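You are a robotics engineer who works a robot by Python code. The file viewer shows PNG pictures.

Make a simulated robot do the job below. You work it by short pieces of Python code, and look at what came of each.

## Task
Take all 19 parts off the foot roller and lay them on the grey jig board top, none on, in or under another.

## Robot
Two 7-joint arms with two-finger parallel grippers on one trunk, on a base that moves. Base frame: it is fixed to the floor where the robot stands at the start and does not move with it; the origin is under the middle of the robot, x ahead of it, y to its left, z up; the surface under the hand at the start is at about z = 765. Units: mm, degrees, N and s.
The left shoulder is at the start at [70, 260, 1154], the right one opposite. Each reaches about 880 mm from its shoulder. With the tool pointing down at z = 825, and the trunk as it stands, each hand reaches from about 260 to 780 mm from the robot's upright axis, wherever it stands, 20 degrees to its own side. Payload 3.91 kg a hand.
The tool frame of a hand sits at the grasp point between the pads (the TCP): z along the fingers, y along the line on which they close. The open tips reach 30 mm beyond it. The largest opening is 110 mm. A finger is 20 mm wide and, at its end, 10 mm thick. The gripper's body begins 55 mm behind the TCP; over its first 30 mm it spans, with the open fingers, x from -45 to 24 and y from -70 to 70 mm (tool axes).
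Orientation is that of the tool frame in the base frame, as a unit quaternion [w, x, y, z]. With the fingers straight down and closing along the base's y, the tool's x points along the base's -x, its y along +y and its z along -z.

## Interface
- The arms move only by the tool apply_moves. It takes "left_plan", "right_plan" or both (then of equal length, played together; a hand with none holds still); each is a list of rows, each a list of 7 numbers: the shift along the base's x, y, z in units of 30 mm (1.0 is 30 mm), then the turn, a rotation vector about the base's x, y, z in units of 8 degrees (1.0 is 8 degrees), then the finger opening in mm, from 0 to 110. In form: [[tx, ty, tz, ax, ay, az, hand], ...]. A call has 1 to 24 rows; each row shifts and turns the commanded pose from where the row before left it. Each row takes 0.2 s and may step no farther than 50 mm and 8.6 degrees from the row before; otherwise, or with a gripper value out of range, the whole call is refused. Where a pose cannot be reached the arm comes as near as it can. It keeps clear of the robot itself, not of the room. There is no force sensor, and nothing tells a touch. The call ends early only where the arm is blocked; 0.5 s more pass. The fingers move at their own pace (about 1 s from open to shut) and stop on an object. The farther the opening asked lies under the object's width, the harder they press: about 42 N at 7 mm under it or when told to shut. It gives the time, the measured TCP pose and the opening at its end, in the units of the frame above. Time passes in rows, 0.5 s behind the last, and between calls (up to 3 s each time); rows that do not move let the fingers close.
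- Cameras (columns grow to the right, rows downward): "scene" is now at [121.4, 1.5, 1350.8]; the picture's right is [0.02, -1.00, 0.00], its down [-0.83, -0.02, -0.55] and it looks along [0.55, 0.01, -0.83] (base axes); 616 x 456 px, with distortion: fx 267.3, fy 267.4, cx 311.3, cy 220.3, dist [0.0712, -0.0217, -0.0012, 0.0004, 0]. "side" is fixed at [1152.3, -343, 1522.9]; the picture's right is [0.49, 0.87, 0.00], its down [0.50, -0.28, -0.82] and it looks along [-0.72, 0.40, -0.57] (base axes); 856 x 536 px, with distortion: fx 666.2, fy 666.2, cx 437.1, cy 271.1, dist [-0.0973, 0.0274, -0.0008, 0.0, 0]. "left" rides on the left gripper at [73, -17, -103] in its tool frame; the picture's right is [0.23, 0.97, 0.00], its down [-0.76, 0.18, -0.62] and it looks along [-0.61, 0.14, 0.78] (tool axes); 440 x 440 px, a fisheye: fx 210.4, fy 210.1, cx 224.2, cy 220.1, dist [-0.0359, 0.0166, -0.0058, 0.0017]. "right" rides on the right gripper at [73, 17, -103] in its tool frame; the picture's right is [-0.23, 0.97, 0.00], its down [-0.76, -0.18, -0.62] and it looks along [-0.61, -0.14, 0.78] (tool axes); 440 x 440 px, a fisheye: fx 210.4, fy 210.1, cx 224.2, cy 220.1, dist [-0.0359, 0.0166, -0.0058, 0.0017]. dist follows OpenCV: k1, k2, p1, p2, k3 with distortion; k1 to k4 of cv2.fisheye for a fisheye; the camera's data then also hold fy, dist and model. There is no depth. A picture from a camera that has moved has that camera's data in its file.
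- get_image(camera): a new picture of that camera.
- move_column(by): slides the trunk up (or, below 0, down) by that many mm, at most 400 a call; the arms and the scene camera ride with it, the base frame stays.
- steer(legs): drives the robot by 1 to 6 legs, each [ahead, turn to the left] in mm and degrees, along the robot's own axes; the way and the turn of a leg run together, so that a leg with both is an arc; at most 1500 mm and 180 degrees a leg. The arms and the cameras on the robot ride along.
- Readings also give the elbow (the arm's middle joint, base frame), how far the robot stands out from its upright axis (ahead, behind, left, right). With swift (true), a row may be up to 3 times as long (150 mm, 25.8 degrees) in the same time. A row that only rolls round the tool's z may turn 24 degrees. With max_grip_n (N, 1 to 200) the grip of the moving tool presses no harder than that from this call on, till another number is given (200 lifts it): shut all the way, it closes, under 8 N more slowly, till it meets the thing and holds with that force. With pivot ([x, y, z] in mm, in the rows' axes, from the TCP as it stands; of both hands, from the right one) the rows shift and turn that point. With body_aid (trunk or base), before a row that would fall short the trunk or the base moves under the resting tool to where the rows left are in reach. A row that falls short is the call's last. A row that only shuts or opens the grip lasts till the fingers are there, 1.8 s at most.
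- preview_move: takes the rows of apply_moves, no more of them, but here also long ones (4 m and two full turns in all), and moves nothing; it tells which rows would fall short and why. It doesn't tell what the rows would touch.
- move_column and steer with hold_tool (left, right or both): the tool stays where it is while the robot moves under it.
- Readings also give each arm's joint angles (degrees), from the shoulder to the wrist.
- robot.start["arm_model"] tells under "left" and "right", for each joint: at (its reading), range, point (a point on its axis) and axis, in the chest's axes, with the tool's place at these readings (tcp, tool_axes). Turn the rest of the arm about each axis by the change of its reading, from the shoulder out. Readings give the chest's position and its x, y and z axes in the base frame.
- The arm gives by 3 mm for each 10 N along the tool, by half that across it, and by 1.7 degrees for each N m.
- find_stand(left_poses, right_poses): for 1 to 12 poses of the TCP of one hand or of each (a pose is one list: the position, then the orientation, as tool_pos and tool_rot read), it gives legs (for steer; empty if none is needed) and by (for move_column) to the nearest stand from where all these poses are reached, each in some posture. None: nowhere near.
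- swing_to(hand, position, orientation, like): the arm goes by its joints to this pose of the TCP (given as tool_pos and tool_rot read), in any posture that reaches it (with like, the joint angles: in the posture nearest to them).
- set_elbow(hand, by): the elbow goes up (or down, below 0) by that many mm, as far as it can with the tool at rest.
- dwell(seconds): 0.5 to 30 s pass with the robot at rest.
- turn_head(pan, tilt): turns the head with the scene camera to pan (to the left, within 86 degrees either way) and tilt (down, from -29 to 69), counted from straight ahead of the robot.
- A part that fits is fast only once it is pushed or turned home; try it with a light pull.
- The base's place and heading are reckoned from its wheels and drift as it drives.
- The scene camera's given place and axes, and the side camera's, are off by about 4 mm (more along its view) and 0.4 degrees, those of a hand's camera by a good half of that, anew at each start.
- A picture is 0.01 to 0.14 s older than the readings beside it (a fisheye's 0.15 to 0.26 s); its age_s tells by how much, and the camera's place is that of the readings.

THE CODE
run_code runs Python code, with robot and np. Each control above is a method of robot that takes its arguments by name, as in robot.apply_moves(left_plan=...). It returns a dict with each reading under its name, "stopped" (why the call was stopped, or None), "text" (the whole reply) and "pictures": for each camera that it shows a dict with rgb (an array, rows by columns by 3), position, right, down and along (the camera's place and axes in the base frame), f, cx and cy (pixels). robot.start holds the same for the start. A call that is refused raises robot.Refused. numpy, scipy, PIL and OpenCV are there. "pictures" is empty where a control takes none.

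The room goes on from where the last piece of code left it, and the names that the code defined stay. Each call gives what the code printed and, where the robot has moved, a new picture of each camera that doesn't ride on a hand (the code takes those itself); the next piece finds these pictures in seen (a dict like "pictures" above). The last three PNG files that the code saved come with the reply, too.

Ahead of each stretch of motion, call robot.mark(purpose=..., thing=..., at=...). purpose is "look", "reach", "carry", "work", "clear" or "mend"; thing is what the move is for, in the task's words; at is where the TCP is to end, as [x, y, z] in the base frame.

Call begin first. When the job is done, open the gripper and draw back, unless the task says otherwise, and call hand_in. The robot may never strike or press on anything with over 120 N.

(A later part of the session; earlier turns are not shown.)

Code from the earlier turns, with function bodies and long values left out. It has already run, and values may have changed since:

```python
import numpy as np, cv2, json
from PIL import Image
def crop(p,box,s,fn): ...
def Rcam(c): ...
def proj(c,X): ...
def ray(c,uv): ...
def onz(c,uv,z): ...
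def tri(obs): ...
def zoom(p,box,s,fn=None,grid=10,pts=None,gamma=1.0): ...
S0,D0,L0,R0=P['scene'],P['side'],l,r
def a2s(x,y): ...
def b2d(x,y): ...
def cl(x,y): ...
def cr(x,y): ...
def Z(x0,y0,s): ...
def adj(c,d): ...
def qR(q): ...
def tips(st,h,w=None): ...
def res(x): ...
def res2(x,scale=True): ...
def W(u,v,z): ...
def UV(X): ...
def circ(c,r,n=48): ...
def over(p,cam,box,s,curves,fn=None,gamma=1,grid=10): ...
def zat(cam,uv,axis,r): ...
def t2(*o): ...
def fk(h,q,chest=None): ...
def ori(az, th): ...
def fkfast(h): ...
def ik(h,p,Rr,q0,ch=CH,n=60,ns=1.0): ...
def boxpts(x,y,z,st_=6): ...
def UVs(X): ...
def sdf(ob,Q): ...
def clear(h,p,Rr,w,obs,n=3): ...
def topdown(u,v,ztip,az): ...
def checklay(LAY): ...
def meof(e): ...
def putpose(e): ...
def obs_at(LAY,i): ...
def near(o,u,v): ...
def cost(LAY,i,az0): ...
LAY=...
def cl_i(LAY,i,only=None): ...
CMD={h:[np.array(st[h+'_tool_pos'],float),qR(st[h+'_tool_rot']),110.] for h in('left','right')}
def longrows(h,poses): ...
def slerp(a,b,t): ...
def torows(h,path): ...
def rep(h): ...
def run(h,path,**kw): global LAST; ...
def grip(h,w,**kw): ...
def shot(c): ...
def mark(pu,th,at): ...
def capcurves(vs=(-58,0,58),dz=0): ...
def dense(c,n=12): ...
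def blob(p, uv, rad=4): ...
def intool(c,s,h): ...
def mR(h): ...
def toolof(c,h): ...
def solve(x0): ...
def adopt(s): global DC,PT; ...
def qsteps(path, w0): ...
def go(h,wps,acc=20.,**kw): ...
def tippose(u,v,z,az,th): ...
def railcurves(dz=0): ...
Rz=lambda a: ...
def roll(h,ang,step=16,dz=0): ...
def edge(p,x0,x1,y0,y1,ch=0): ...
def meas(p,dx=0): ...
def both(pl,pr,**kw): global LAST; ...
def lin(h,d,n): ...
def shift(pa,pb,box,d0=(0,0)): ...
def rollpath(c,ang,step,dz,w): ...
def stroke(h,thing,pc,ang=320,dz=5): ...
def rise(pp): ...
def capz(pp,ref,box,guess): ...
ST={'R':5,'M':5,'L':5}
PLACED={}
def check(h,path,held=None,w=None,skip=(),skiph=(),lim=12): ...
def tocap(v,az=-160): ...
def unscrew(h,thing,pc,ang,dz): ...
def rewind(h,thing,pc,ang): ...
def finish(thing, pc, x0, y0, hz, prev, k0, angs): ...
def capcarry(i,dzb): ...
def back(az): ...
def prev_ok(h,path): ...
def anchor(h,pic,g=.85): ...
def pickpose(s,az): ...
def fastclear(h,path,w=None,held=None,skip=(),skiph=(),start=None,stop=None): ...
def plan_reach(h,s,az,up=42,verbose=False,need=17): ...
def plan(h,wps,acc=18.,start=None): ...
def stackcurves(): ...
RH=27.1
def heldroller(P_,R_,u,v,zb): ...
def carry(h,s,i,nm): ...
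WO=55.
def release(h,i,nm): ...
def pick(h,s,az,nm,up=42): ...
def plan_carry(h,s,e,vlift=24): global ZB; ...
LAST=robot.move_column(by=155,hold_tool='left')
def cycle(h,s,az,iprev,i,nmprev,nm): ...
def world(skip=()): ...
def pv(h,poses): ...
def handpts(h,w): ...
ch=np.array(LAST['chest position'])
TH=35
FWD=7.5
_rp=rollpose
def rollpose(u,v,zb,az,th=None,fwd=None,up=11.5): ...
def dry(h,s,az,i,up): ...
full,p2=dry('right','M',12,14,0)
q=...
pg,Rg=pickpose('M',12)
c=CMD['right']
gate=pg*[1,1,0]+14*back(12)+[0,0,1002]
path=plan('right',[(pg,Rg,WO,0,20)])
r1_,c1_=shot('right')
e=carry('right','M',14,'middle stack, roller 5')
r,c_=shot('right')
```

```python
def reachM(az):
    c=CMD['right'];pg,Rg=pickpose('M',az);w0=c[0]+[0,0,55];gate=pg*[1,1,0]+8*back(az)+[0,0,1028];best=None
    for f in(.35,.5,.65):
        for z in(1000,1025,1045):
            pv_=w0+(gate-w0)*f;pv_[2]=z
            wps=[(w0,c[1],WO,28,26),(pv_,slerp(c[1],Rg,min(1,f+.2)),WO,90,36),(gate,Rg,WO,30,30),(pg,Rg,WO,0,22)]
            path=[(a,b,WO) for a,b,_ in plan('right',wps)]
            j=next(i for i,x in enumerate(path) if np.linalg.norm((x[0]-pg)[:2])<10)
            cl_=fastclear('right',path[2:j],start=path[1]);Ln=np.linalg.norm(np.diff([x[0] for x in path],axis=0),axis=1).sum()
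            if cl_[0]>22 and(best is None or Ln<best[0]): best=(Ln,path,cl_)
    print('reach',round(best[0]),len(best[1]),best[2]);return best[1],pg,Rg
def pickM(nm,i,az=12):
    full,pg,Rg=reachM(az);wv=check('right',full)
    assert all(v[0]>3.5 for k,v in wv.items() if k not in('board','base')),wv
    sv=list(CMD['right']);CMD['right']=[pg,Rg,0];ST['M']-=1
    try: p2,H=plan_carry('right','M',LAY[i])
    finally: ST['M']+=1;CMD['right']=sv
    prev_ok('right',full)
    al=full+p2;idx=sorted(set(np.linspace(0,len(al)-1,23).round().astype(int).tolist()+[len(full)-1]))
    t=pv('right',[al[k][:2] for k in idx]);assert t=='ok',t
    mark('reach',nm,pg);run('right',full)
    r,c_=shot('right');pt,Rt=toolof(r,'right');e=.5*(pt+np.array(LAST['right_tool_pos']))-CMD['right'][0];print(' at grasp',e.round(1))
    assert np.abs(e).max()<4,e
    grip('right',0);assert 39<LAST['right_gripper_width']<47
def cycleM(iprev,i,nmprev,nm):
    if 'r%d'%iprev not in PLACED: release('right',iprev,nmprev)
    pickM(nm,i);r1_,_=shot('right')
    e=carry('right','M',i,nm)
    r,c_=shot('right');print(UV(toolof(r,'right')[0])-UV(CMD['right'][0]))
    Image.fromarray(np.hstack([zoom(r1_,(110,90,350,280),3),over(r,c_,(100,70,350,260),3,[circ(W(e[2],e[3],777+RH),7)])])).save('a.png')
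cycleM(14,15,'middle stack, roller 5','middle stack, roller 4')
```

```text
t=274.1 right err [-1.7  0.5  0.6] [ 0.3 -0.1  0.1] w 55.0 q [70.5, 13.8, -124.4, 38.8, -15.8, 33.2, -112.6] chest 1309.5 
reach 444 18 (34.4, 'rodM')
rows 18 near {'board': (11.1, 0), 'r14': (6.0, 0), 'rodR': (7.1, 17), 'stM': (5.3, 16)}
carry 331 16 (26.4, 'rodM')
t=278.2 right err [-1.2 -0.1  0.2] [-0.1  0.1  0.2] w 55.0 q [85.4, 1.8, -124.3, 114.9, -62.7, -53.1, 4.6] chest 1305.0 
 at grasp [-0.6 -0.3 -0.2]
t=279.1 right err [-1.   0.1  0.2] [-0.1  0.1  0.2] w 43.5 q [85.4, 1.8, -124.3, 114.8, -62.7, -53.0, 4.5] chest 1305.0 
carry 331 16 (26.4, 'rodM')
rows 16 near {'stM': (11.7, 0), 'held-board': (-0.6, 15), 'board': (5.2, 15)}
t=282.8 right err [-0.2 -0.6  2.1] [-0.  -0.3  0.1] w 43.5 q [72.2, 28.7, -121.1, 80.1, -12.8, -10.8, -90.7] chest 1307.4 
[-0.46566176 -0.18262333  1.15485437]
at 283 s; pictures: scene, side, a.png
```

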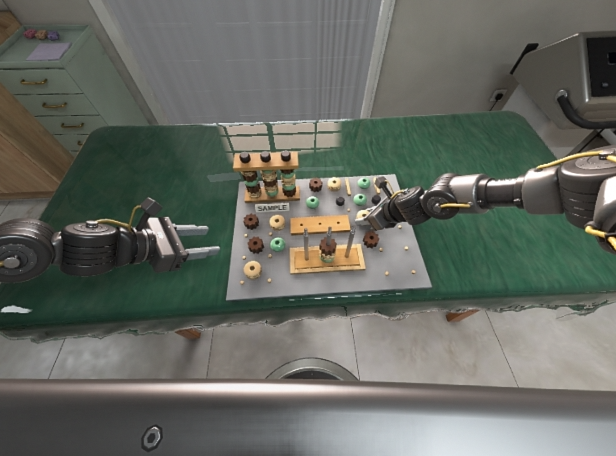

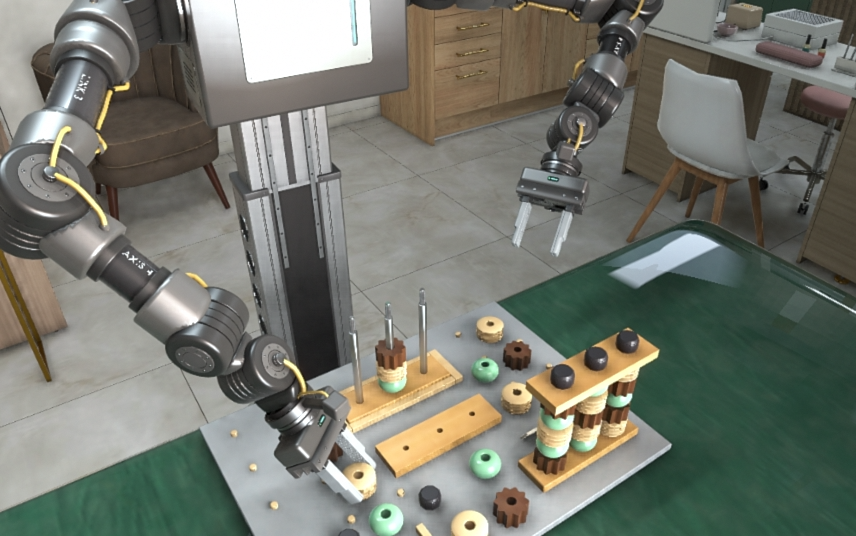

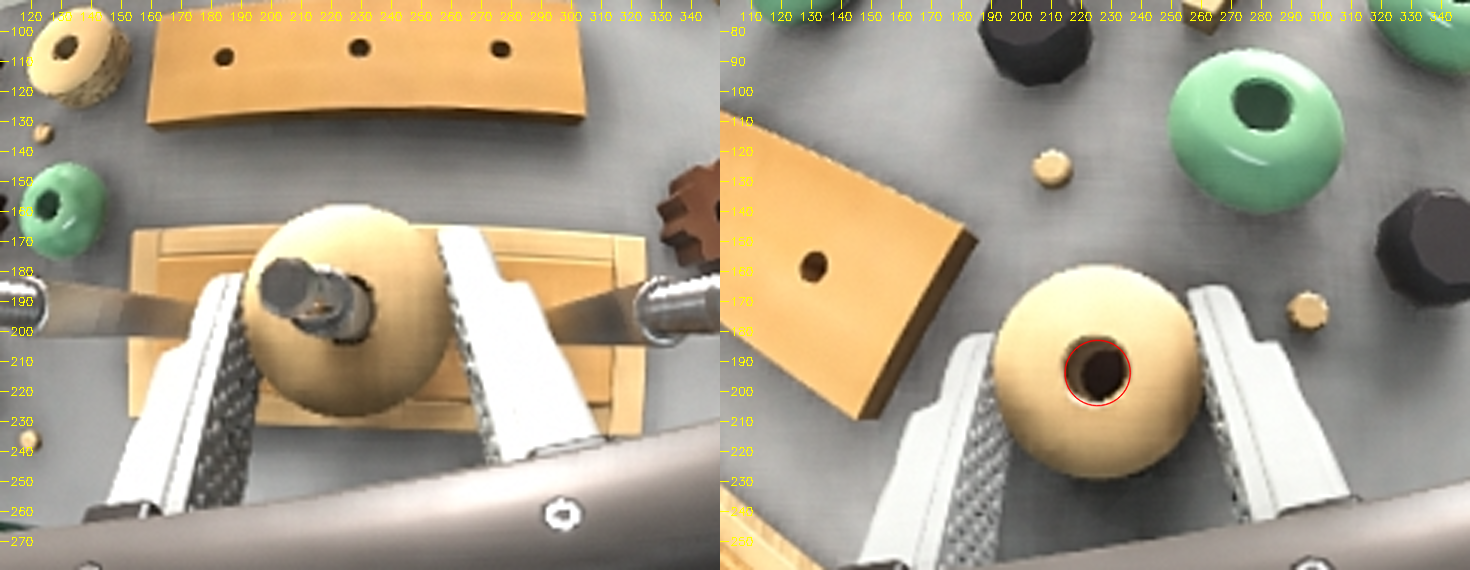

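```python
release('right',15,'middle stack, roller 4')
TH=41
cycleM(15,16,'middle stack, roller 4','middle stack, roller 3')
```

```text
t=283.6 right err [ 0.4  0.8 -1.1] [ 0.1 -0.1  0.2] w 54.7 q [72.1, 28.6, -121.1, 79.8, -12.8, -10.6, -90.7] chest 1307.3 
reach 443 18 (25.5, 'rodR')
rows 18 near {'board': (10.8, 0), 'r15': (6.0, 1), 'rodR': (7.1, 17), 'stM': (5.3, 16)}
carry 361 18 (20.8, 'rodR')
t=287.7 right err [ 0.1  0.1 -0.1] [ 0.1 -0.1  0.2] w 54.7 q [79.8, 2.3, -127.6, 112.1, -57.1, -64.2, -0.5] chest 1306.1 
 at grasp [ 0.6  0.3 -0.2]
t=288.8 right err [-0.3  0.5 -0. ] [ 0.1 -0.1  0.2] w 43.8 q [79.9, 2.3, -127.6, 112.1, -56.8, -64.3, -0.7] chest 1306.2 
carry 361 18 (20.8, 'rodR')
rows 18 near {'stM': (10.9, 0), 'held-board': (-0.6, 17), 'board': (4.3, 17)}
t=292.7 right err [0.1 1.8 2. ] [ 0.1 -0.1  0. ] w 43.5 q [69.5, 35.4, -122.4, 86.4, -3.9, -31.9, -74.0] chest 1308.2 
[ 0.77663597 -0.03429018  1.89880693]
at 293 s; pictures: scene, side, a.png
```

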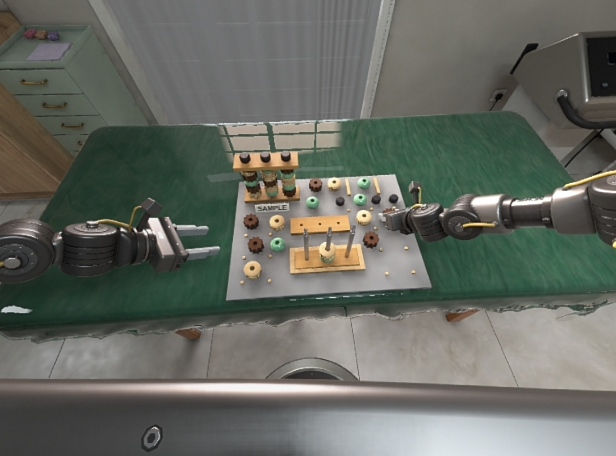

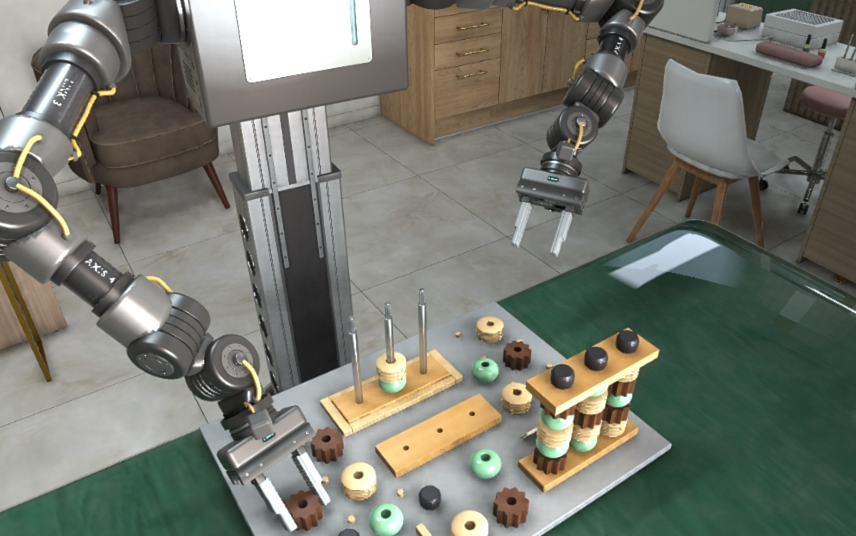

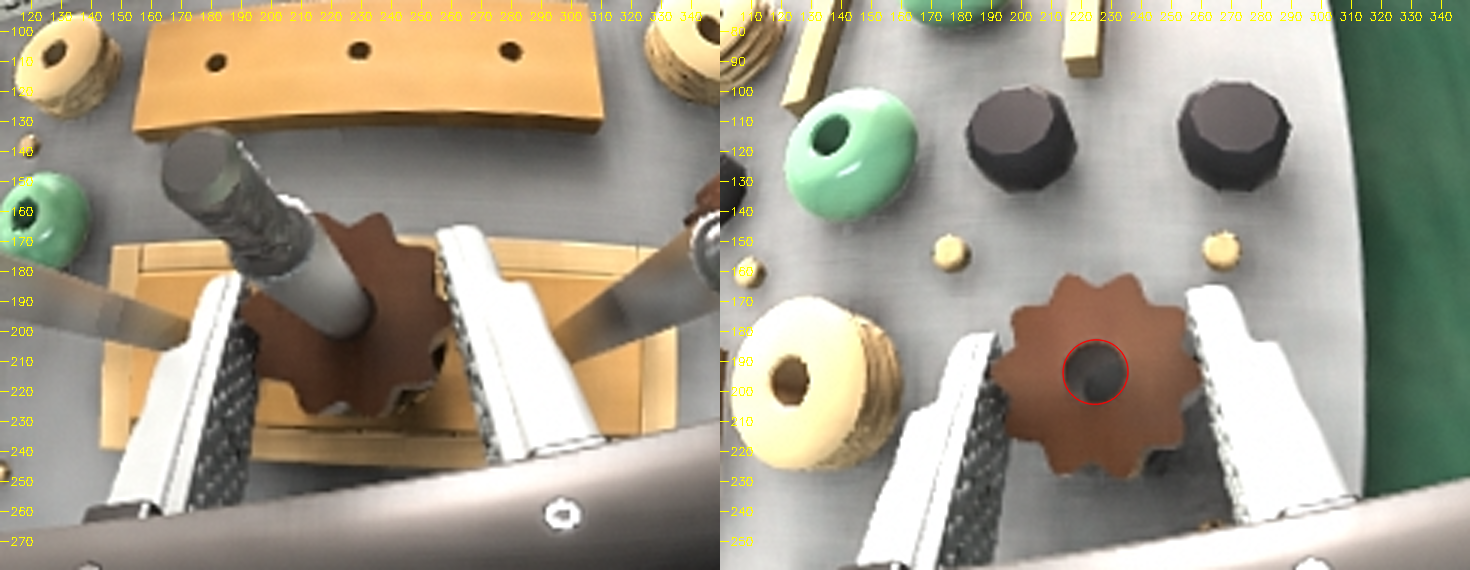

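```python
release('right',16,'middle stack, roller 3')
TH=43
cycleM(16,17,'middle stack, roller 3','middle stack, roller 2')
```

```text
t=293.6 right err [-0.3  2.1 -1.1] [ 0.1 -0.1  0. ] w 54.5 q [69.3, 35.3, -122.5, 86.3, -3.7, -31.9, -74.0] chest 1308.1 
reach 502 20 (22.1, 'rodR')
rows 20 near {'board': (10.0, 0), 'r16': (5.7, 1), 'rodR': (7.1, 19), 'stM': (5.3, 18)}
carry 360 19 (21.1, 'rodR')
t=298.1 right err [-0.2  1.  -0.6] [ 0.2  0.  -0.1] w 54.5 q [76.9, 2.0, -132.1, 108.5, -45.6, -67.9, -8.9] chest 1307.3 
 at grasp [-0.6  1.1  0.3]
t=299.1 right err [ 0.2  0.8 -0.8] [ 0.1 -0.  -0.1] w 43.6 q [77.0, 2.0, -132.2, 108.4, -45.5, -67.8, -8.9] chest 1307.3 
carry 360 19 (21.1, 'rodR')
rows 19 near {'stM': (10.7, 0), 'held-board': (-0.6, 18), 'board': (4.1, 18)}
t=303.4 right err [-1.6  1.5  1.3] [ 0.2 -0.3 -0.1] w 43.6 q [60.1, 45.7, -116.6, 99.3, 6.7, -36.4, -92.5] chest 1308.7 
[-0.47221094  0.0284454   1.7461852 ]
at 303 s; pictures: scene, side, a.png
```

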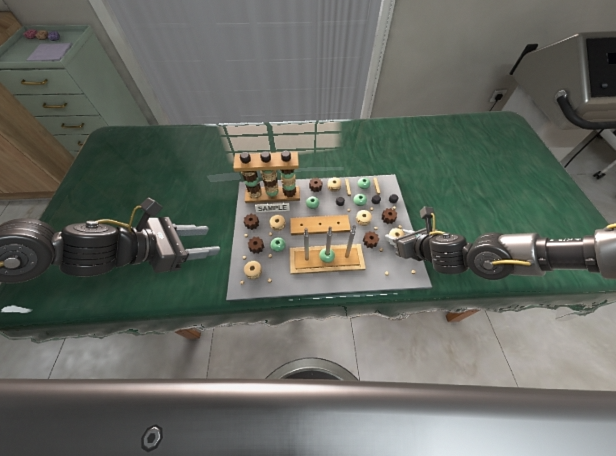

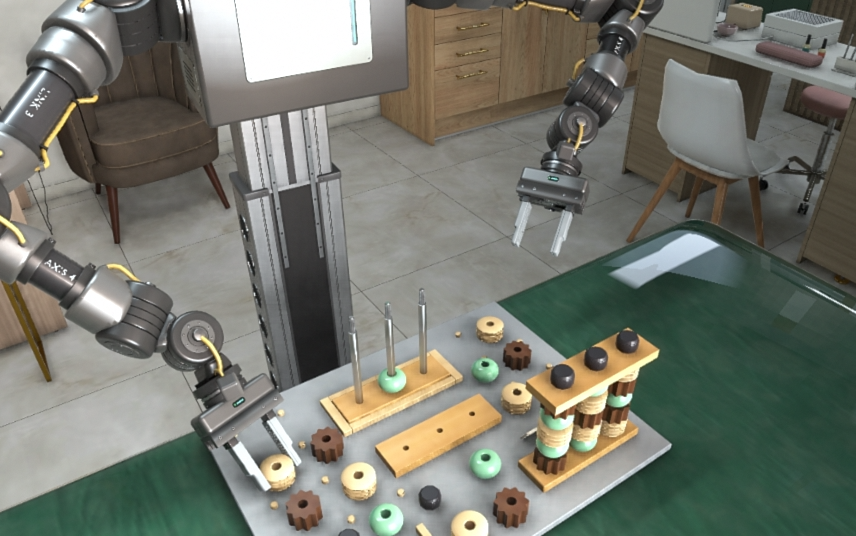

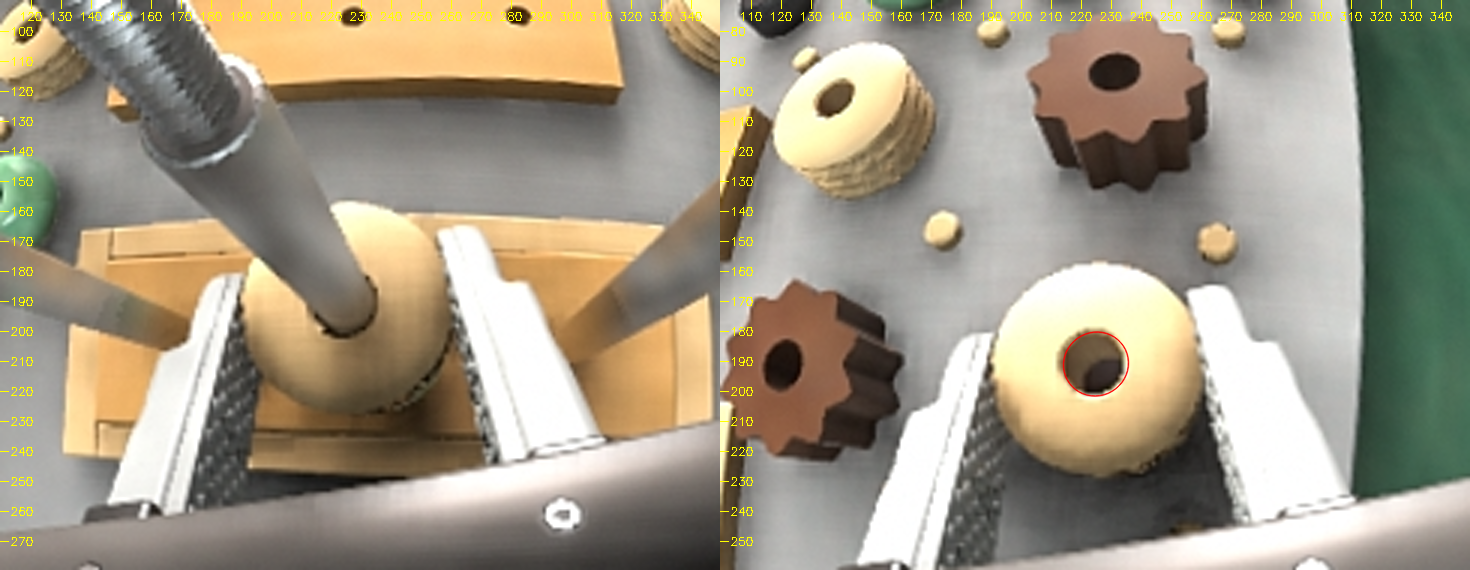

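```python
release('right',17,'middle stack, roller 2')
TH=45
cycleM(17,18,'middle stack, roller 2','middle stack, roller 1')
```

```text
t=304.1 right err [-0.6 -0.1 -0.3] [ 0.2  0.2 -0.1] w 54.6 q [60.2, 45.7, -116.5, 99.2, 5.9, -36.2, -91.9] chest 1308.6 
reach 526 21 (25.7, 'rodR')
rows 21 near {'board': (10.0, 0), 'r17': (5.9, 1), 'rodR': (7.1, 19), 'stM': (5.3, 19), 'base': (4.7, 20), 'rodM': (11.0, 20), 'nest': (8.2, 20)}
carry 344 20 (21.1, 'rodR')
t=308.7 right err [-0.3 -1.  -2. ] [-0.1  0.   0.2] w 54.6 q [77.5, -2.9, -143.4, 104.6, -32.2, -68.7, -10.6] chest 1308.1 
 at grasp [ 0.  -1.6 -1.5]
t=309.6 right err [-0.5 -0.1  0.3] [-0.1  0.   0.2] w 41.4 q [77.5, -3.0, -143.2, 104.7, -32.3, -68.7, -10.6] chest 1308.1 
carry 344 20 (21.1, 'rodR')
rows 20 near {'held-nest': (9.7, 0), 'base': (10.7, 0), 'rodM': (11.0, 0), 'held-board': (-0.6, 19), 'board': (3.8, 19)}
t=314.5 right err [-1.2 -0.6  1.6] [ 0.2 -0.1 -0.1] w 41.4 q [36.6, 49.3, -98.3, 111.1, 24.0, -51.2, -114.6] chest 1308.0 
[-0.4021165  -1.08522887  1.26897312]
at 315 s; pictures: scene, side, a.png
```

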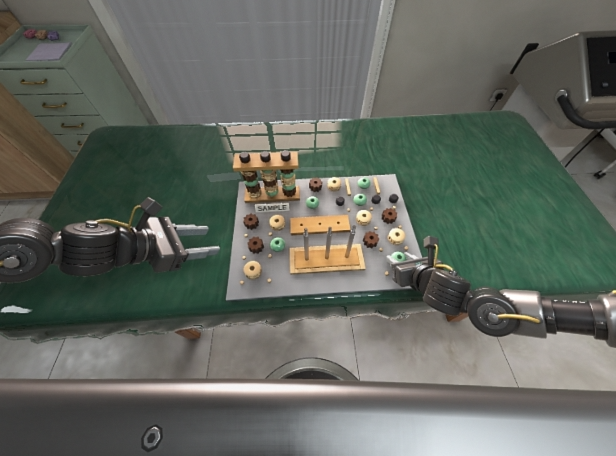

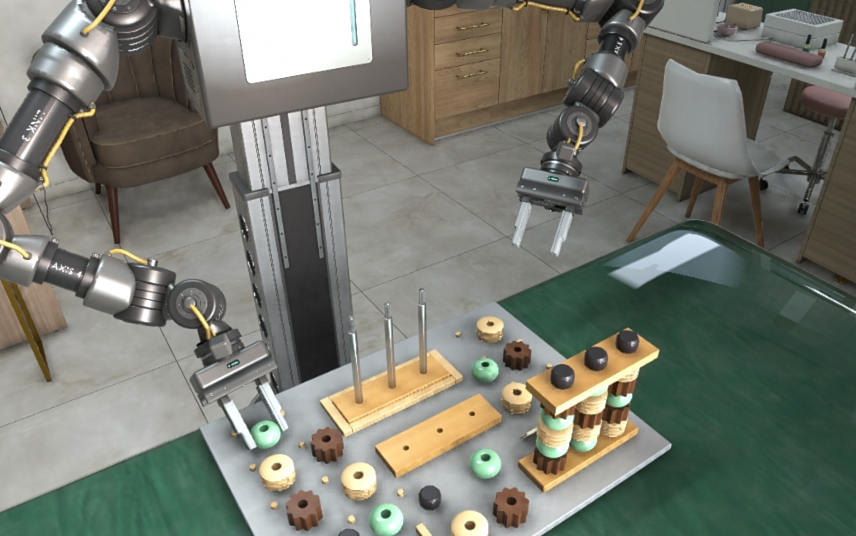

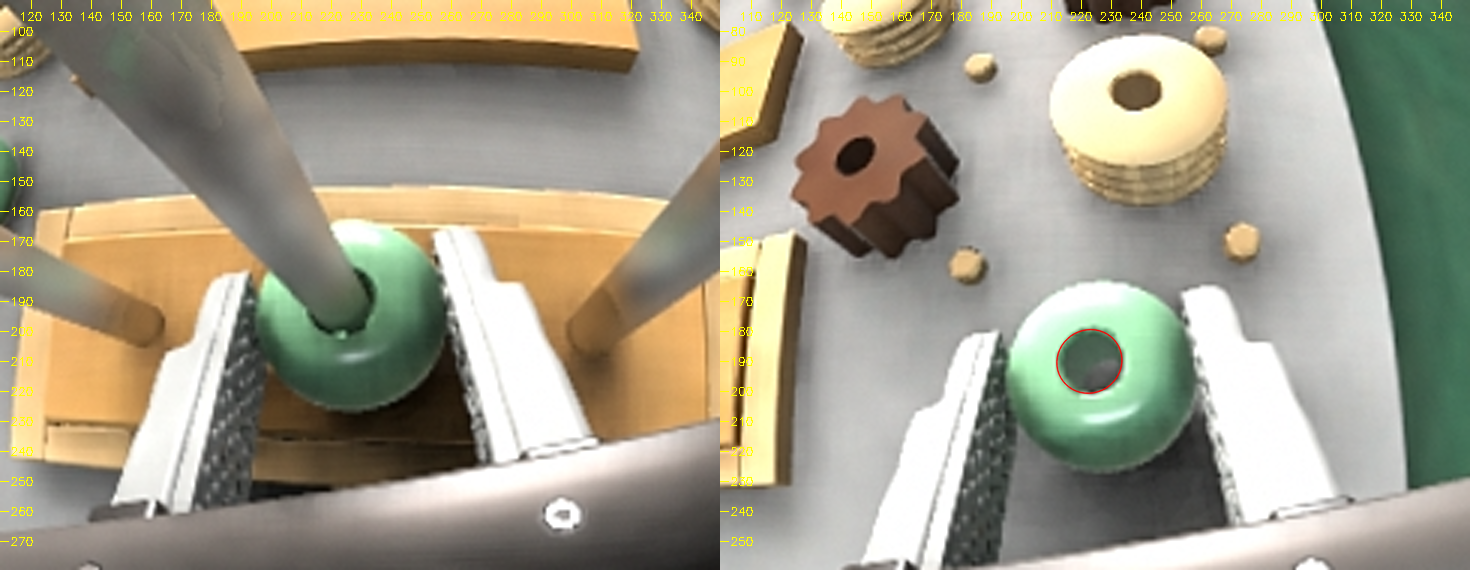

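```python
release('right',18,'middle stack, roller 1')
c=CMD['right'];pw=W(-5,-320,960)
path=plan('right',[(c[0]+[0,0,60],c[1],WO,28,26),(pw,ori(30,45),WO,0,38)]);path=[(a,b,WO) for a,b,_ in path]
check('right',path);prev_ok('right',path)
mark('clear','middle stack, roller 1',pw);run('right',path)
s_,cs=shot('scene');d,cd=shot('side')
cv=[]
for e in LAY:
    if e[1]=='r': cv.append(circ(W(e[2],e[3],777+RH),7))
    elif e[1]=='cap': cv.append(circ(W(e[2],e[3],797),11))
    else: cv.append(dense(np.array([W(e[2]+a,e[3]+b,791) for a,b in[(-28,-92),(28,-92),(28,92),(-28,92),(-28,-92)]])))
over(s_,cs,(215,140,445,310),7,cv,'a.png')
over(d,cd,(190,270,690,536),3,cv,'b.png',grid=20)
print('sample shift px',shift(D0,d,(530,335,650,400)).round(2),' frame',shift(D0,d,(322,395,345,432)).round(2))
```

```text
t=315.3 right err [ 0.2 -0.3  0.7] [ 0.2 -0.1 -0.1] w 55.7 q [36.5, 49.2, -98.3, 110.9, 24.1, -51.1, -114.7] chest 1307.9 
rows 8 near {'board': (9.2, 0), 'r18': (6.0, 1)}
t=317.4 right err [-1.5 -0.6  0.3] [ 0.3  0.  -0.1] w 55.7 q [60.3, 75.3, -92.0, 117.9, -17.7, -16.5, -102.2] chest 1307.6 
sample shift px [-0.38  0.19]  frame [-1.09  0.19]
at 317 s; pictures: scene, side, a.png, b.png
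```

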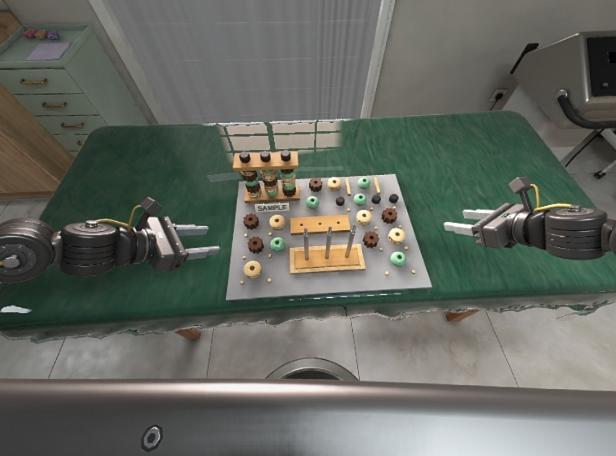

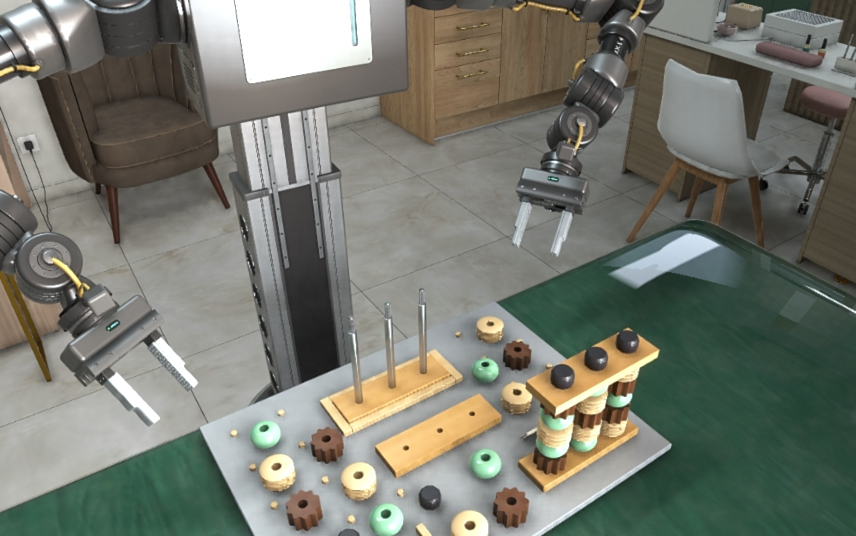

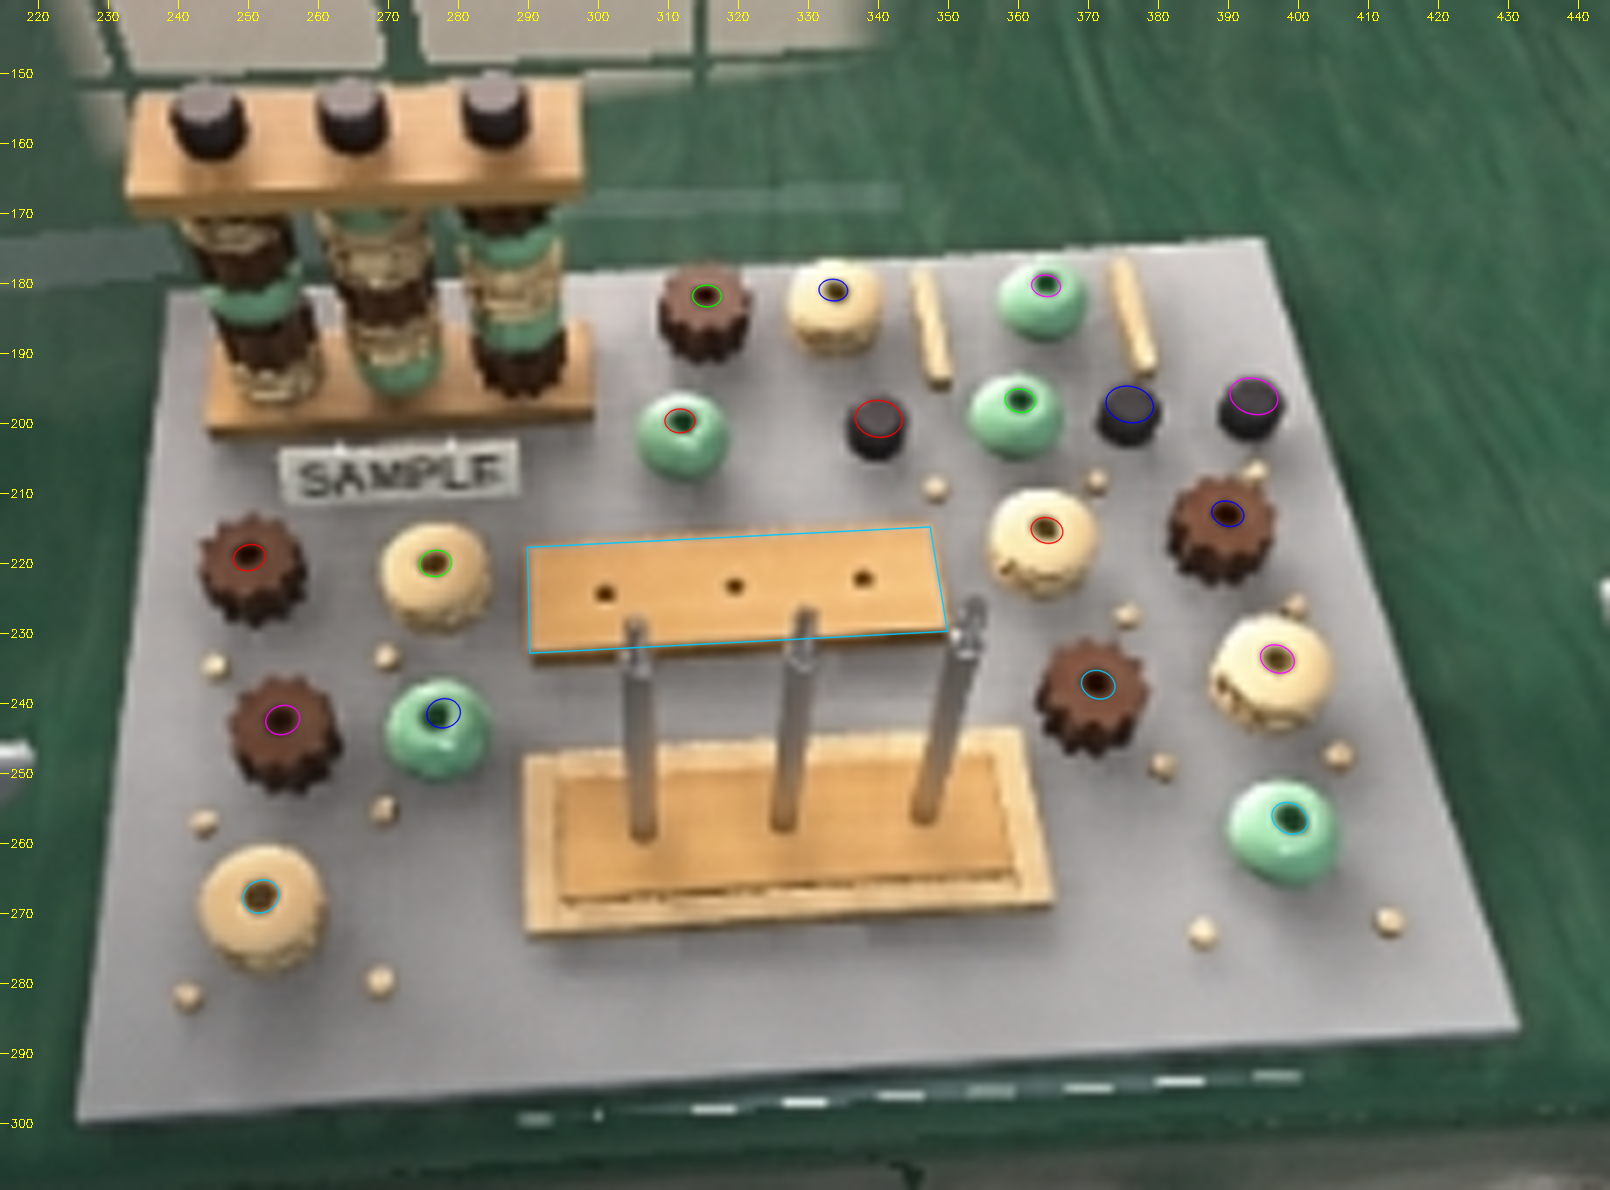

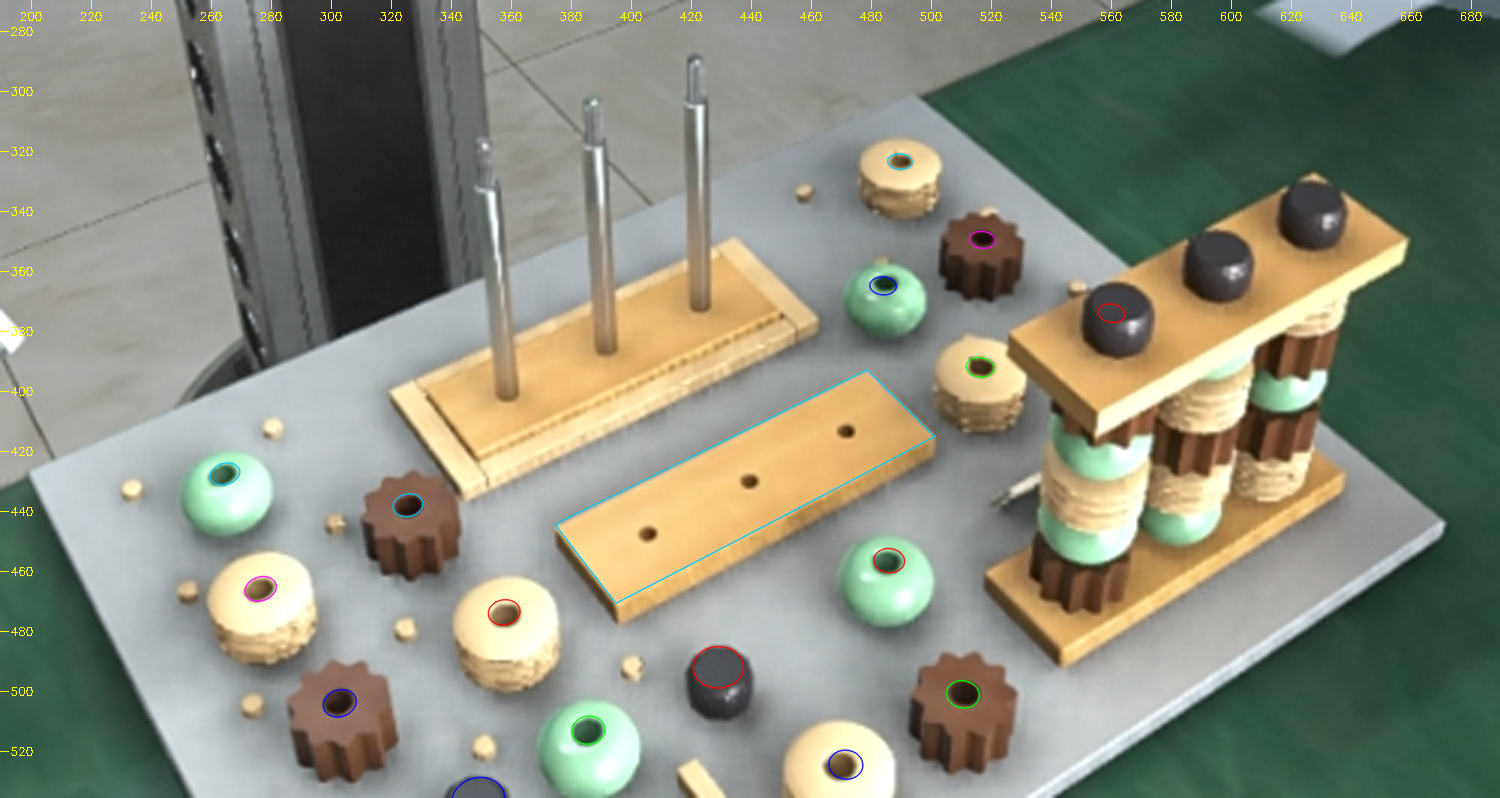

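Request:
hand_in()

```text
Handed in.
```

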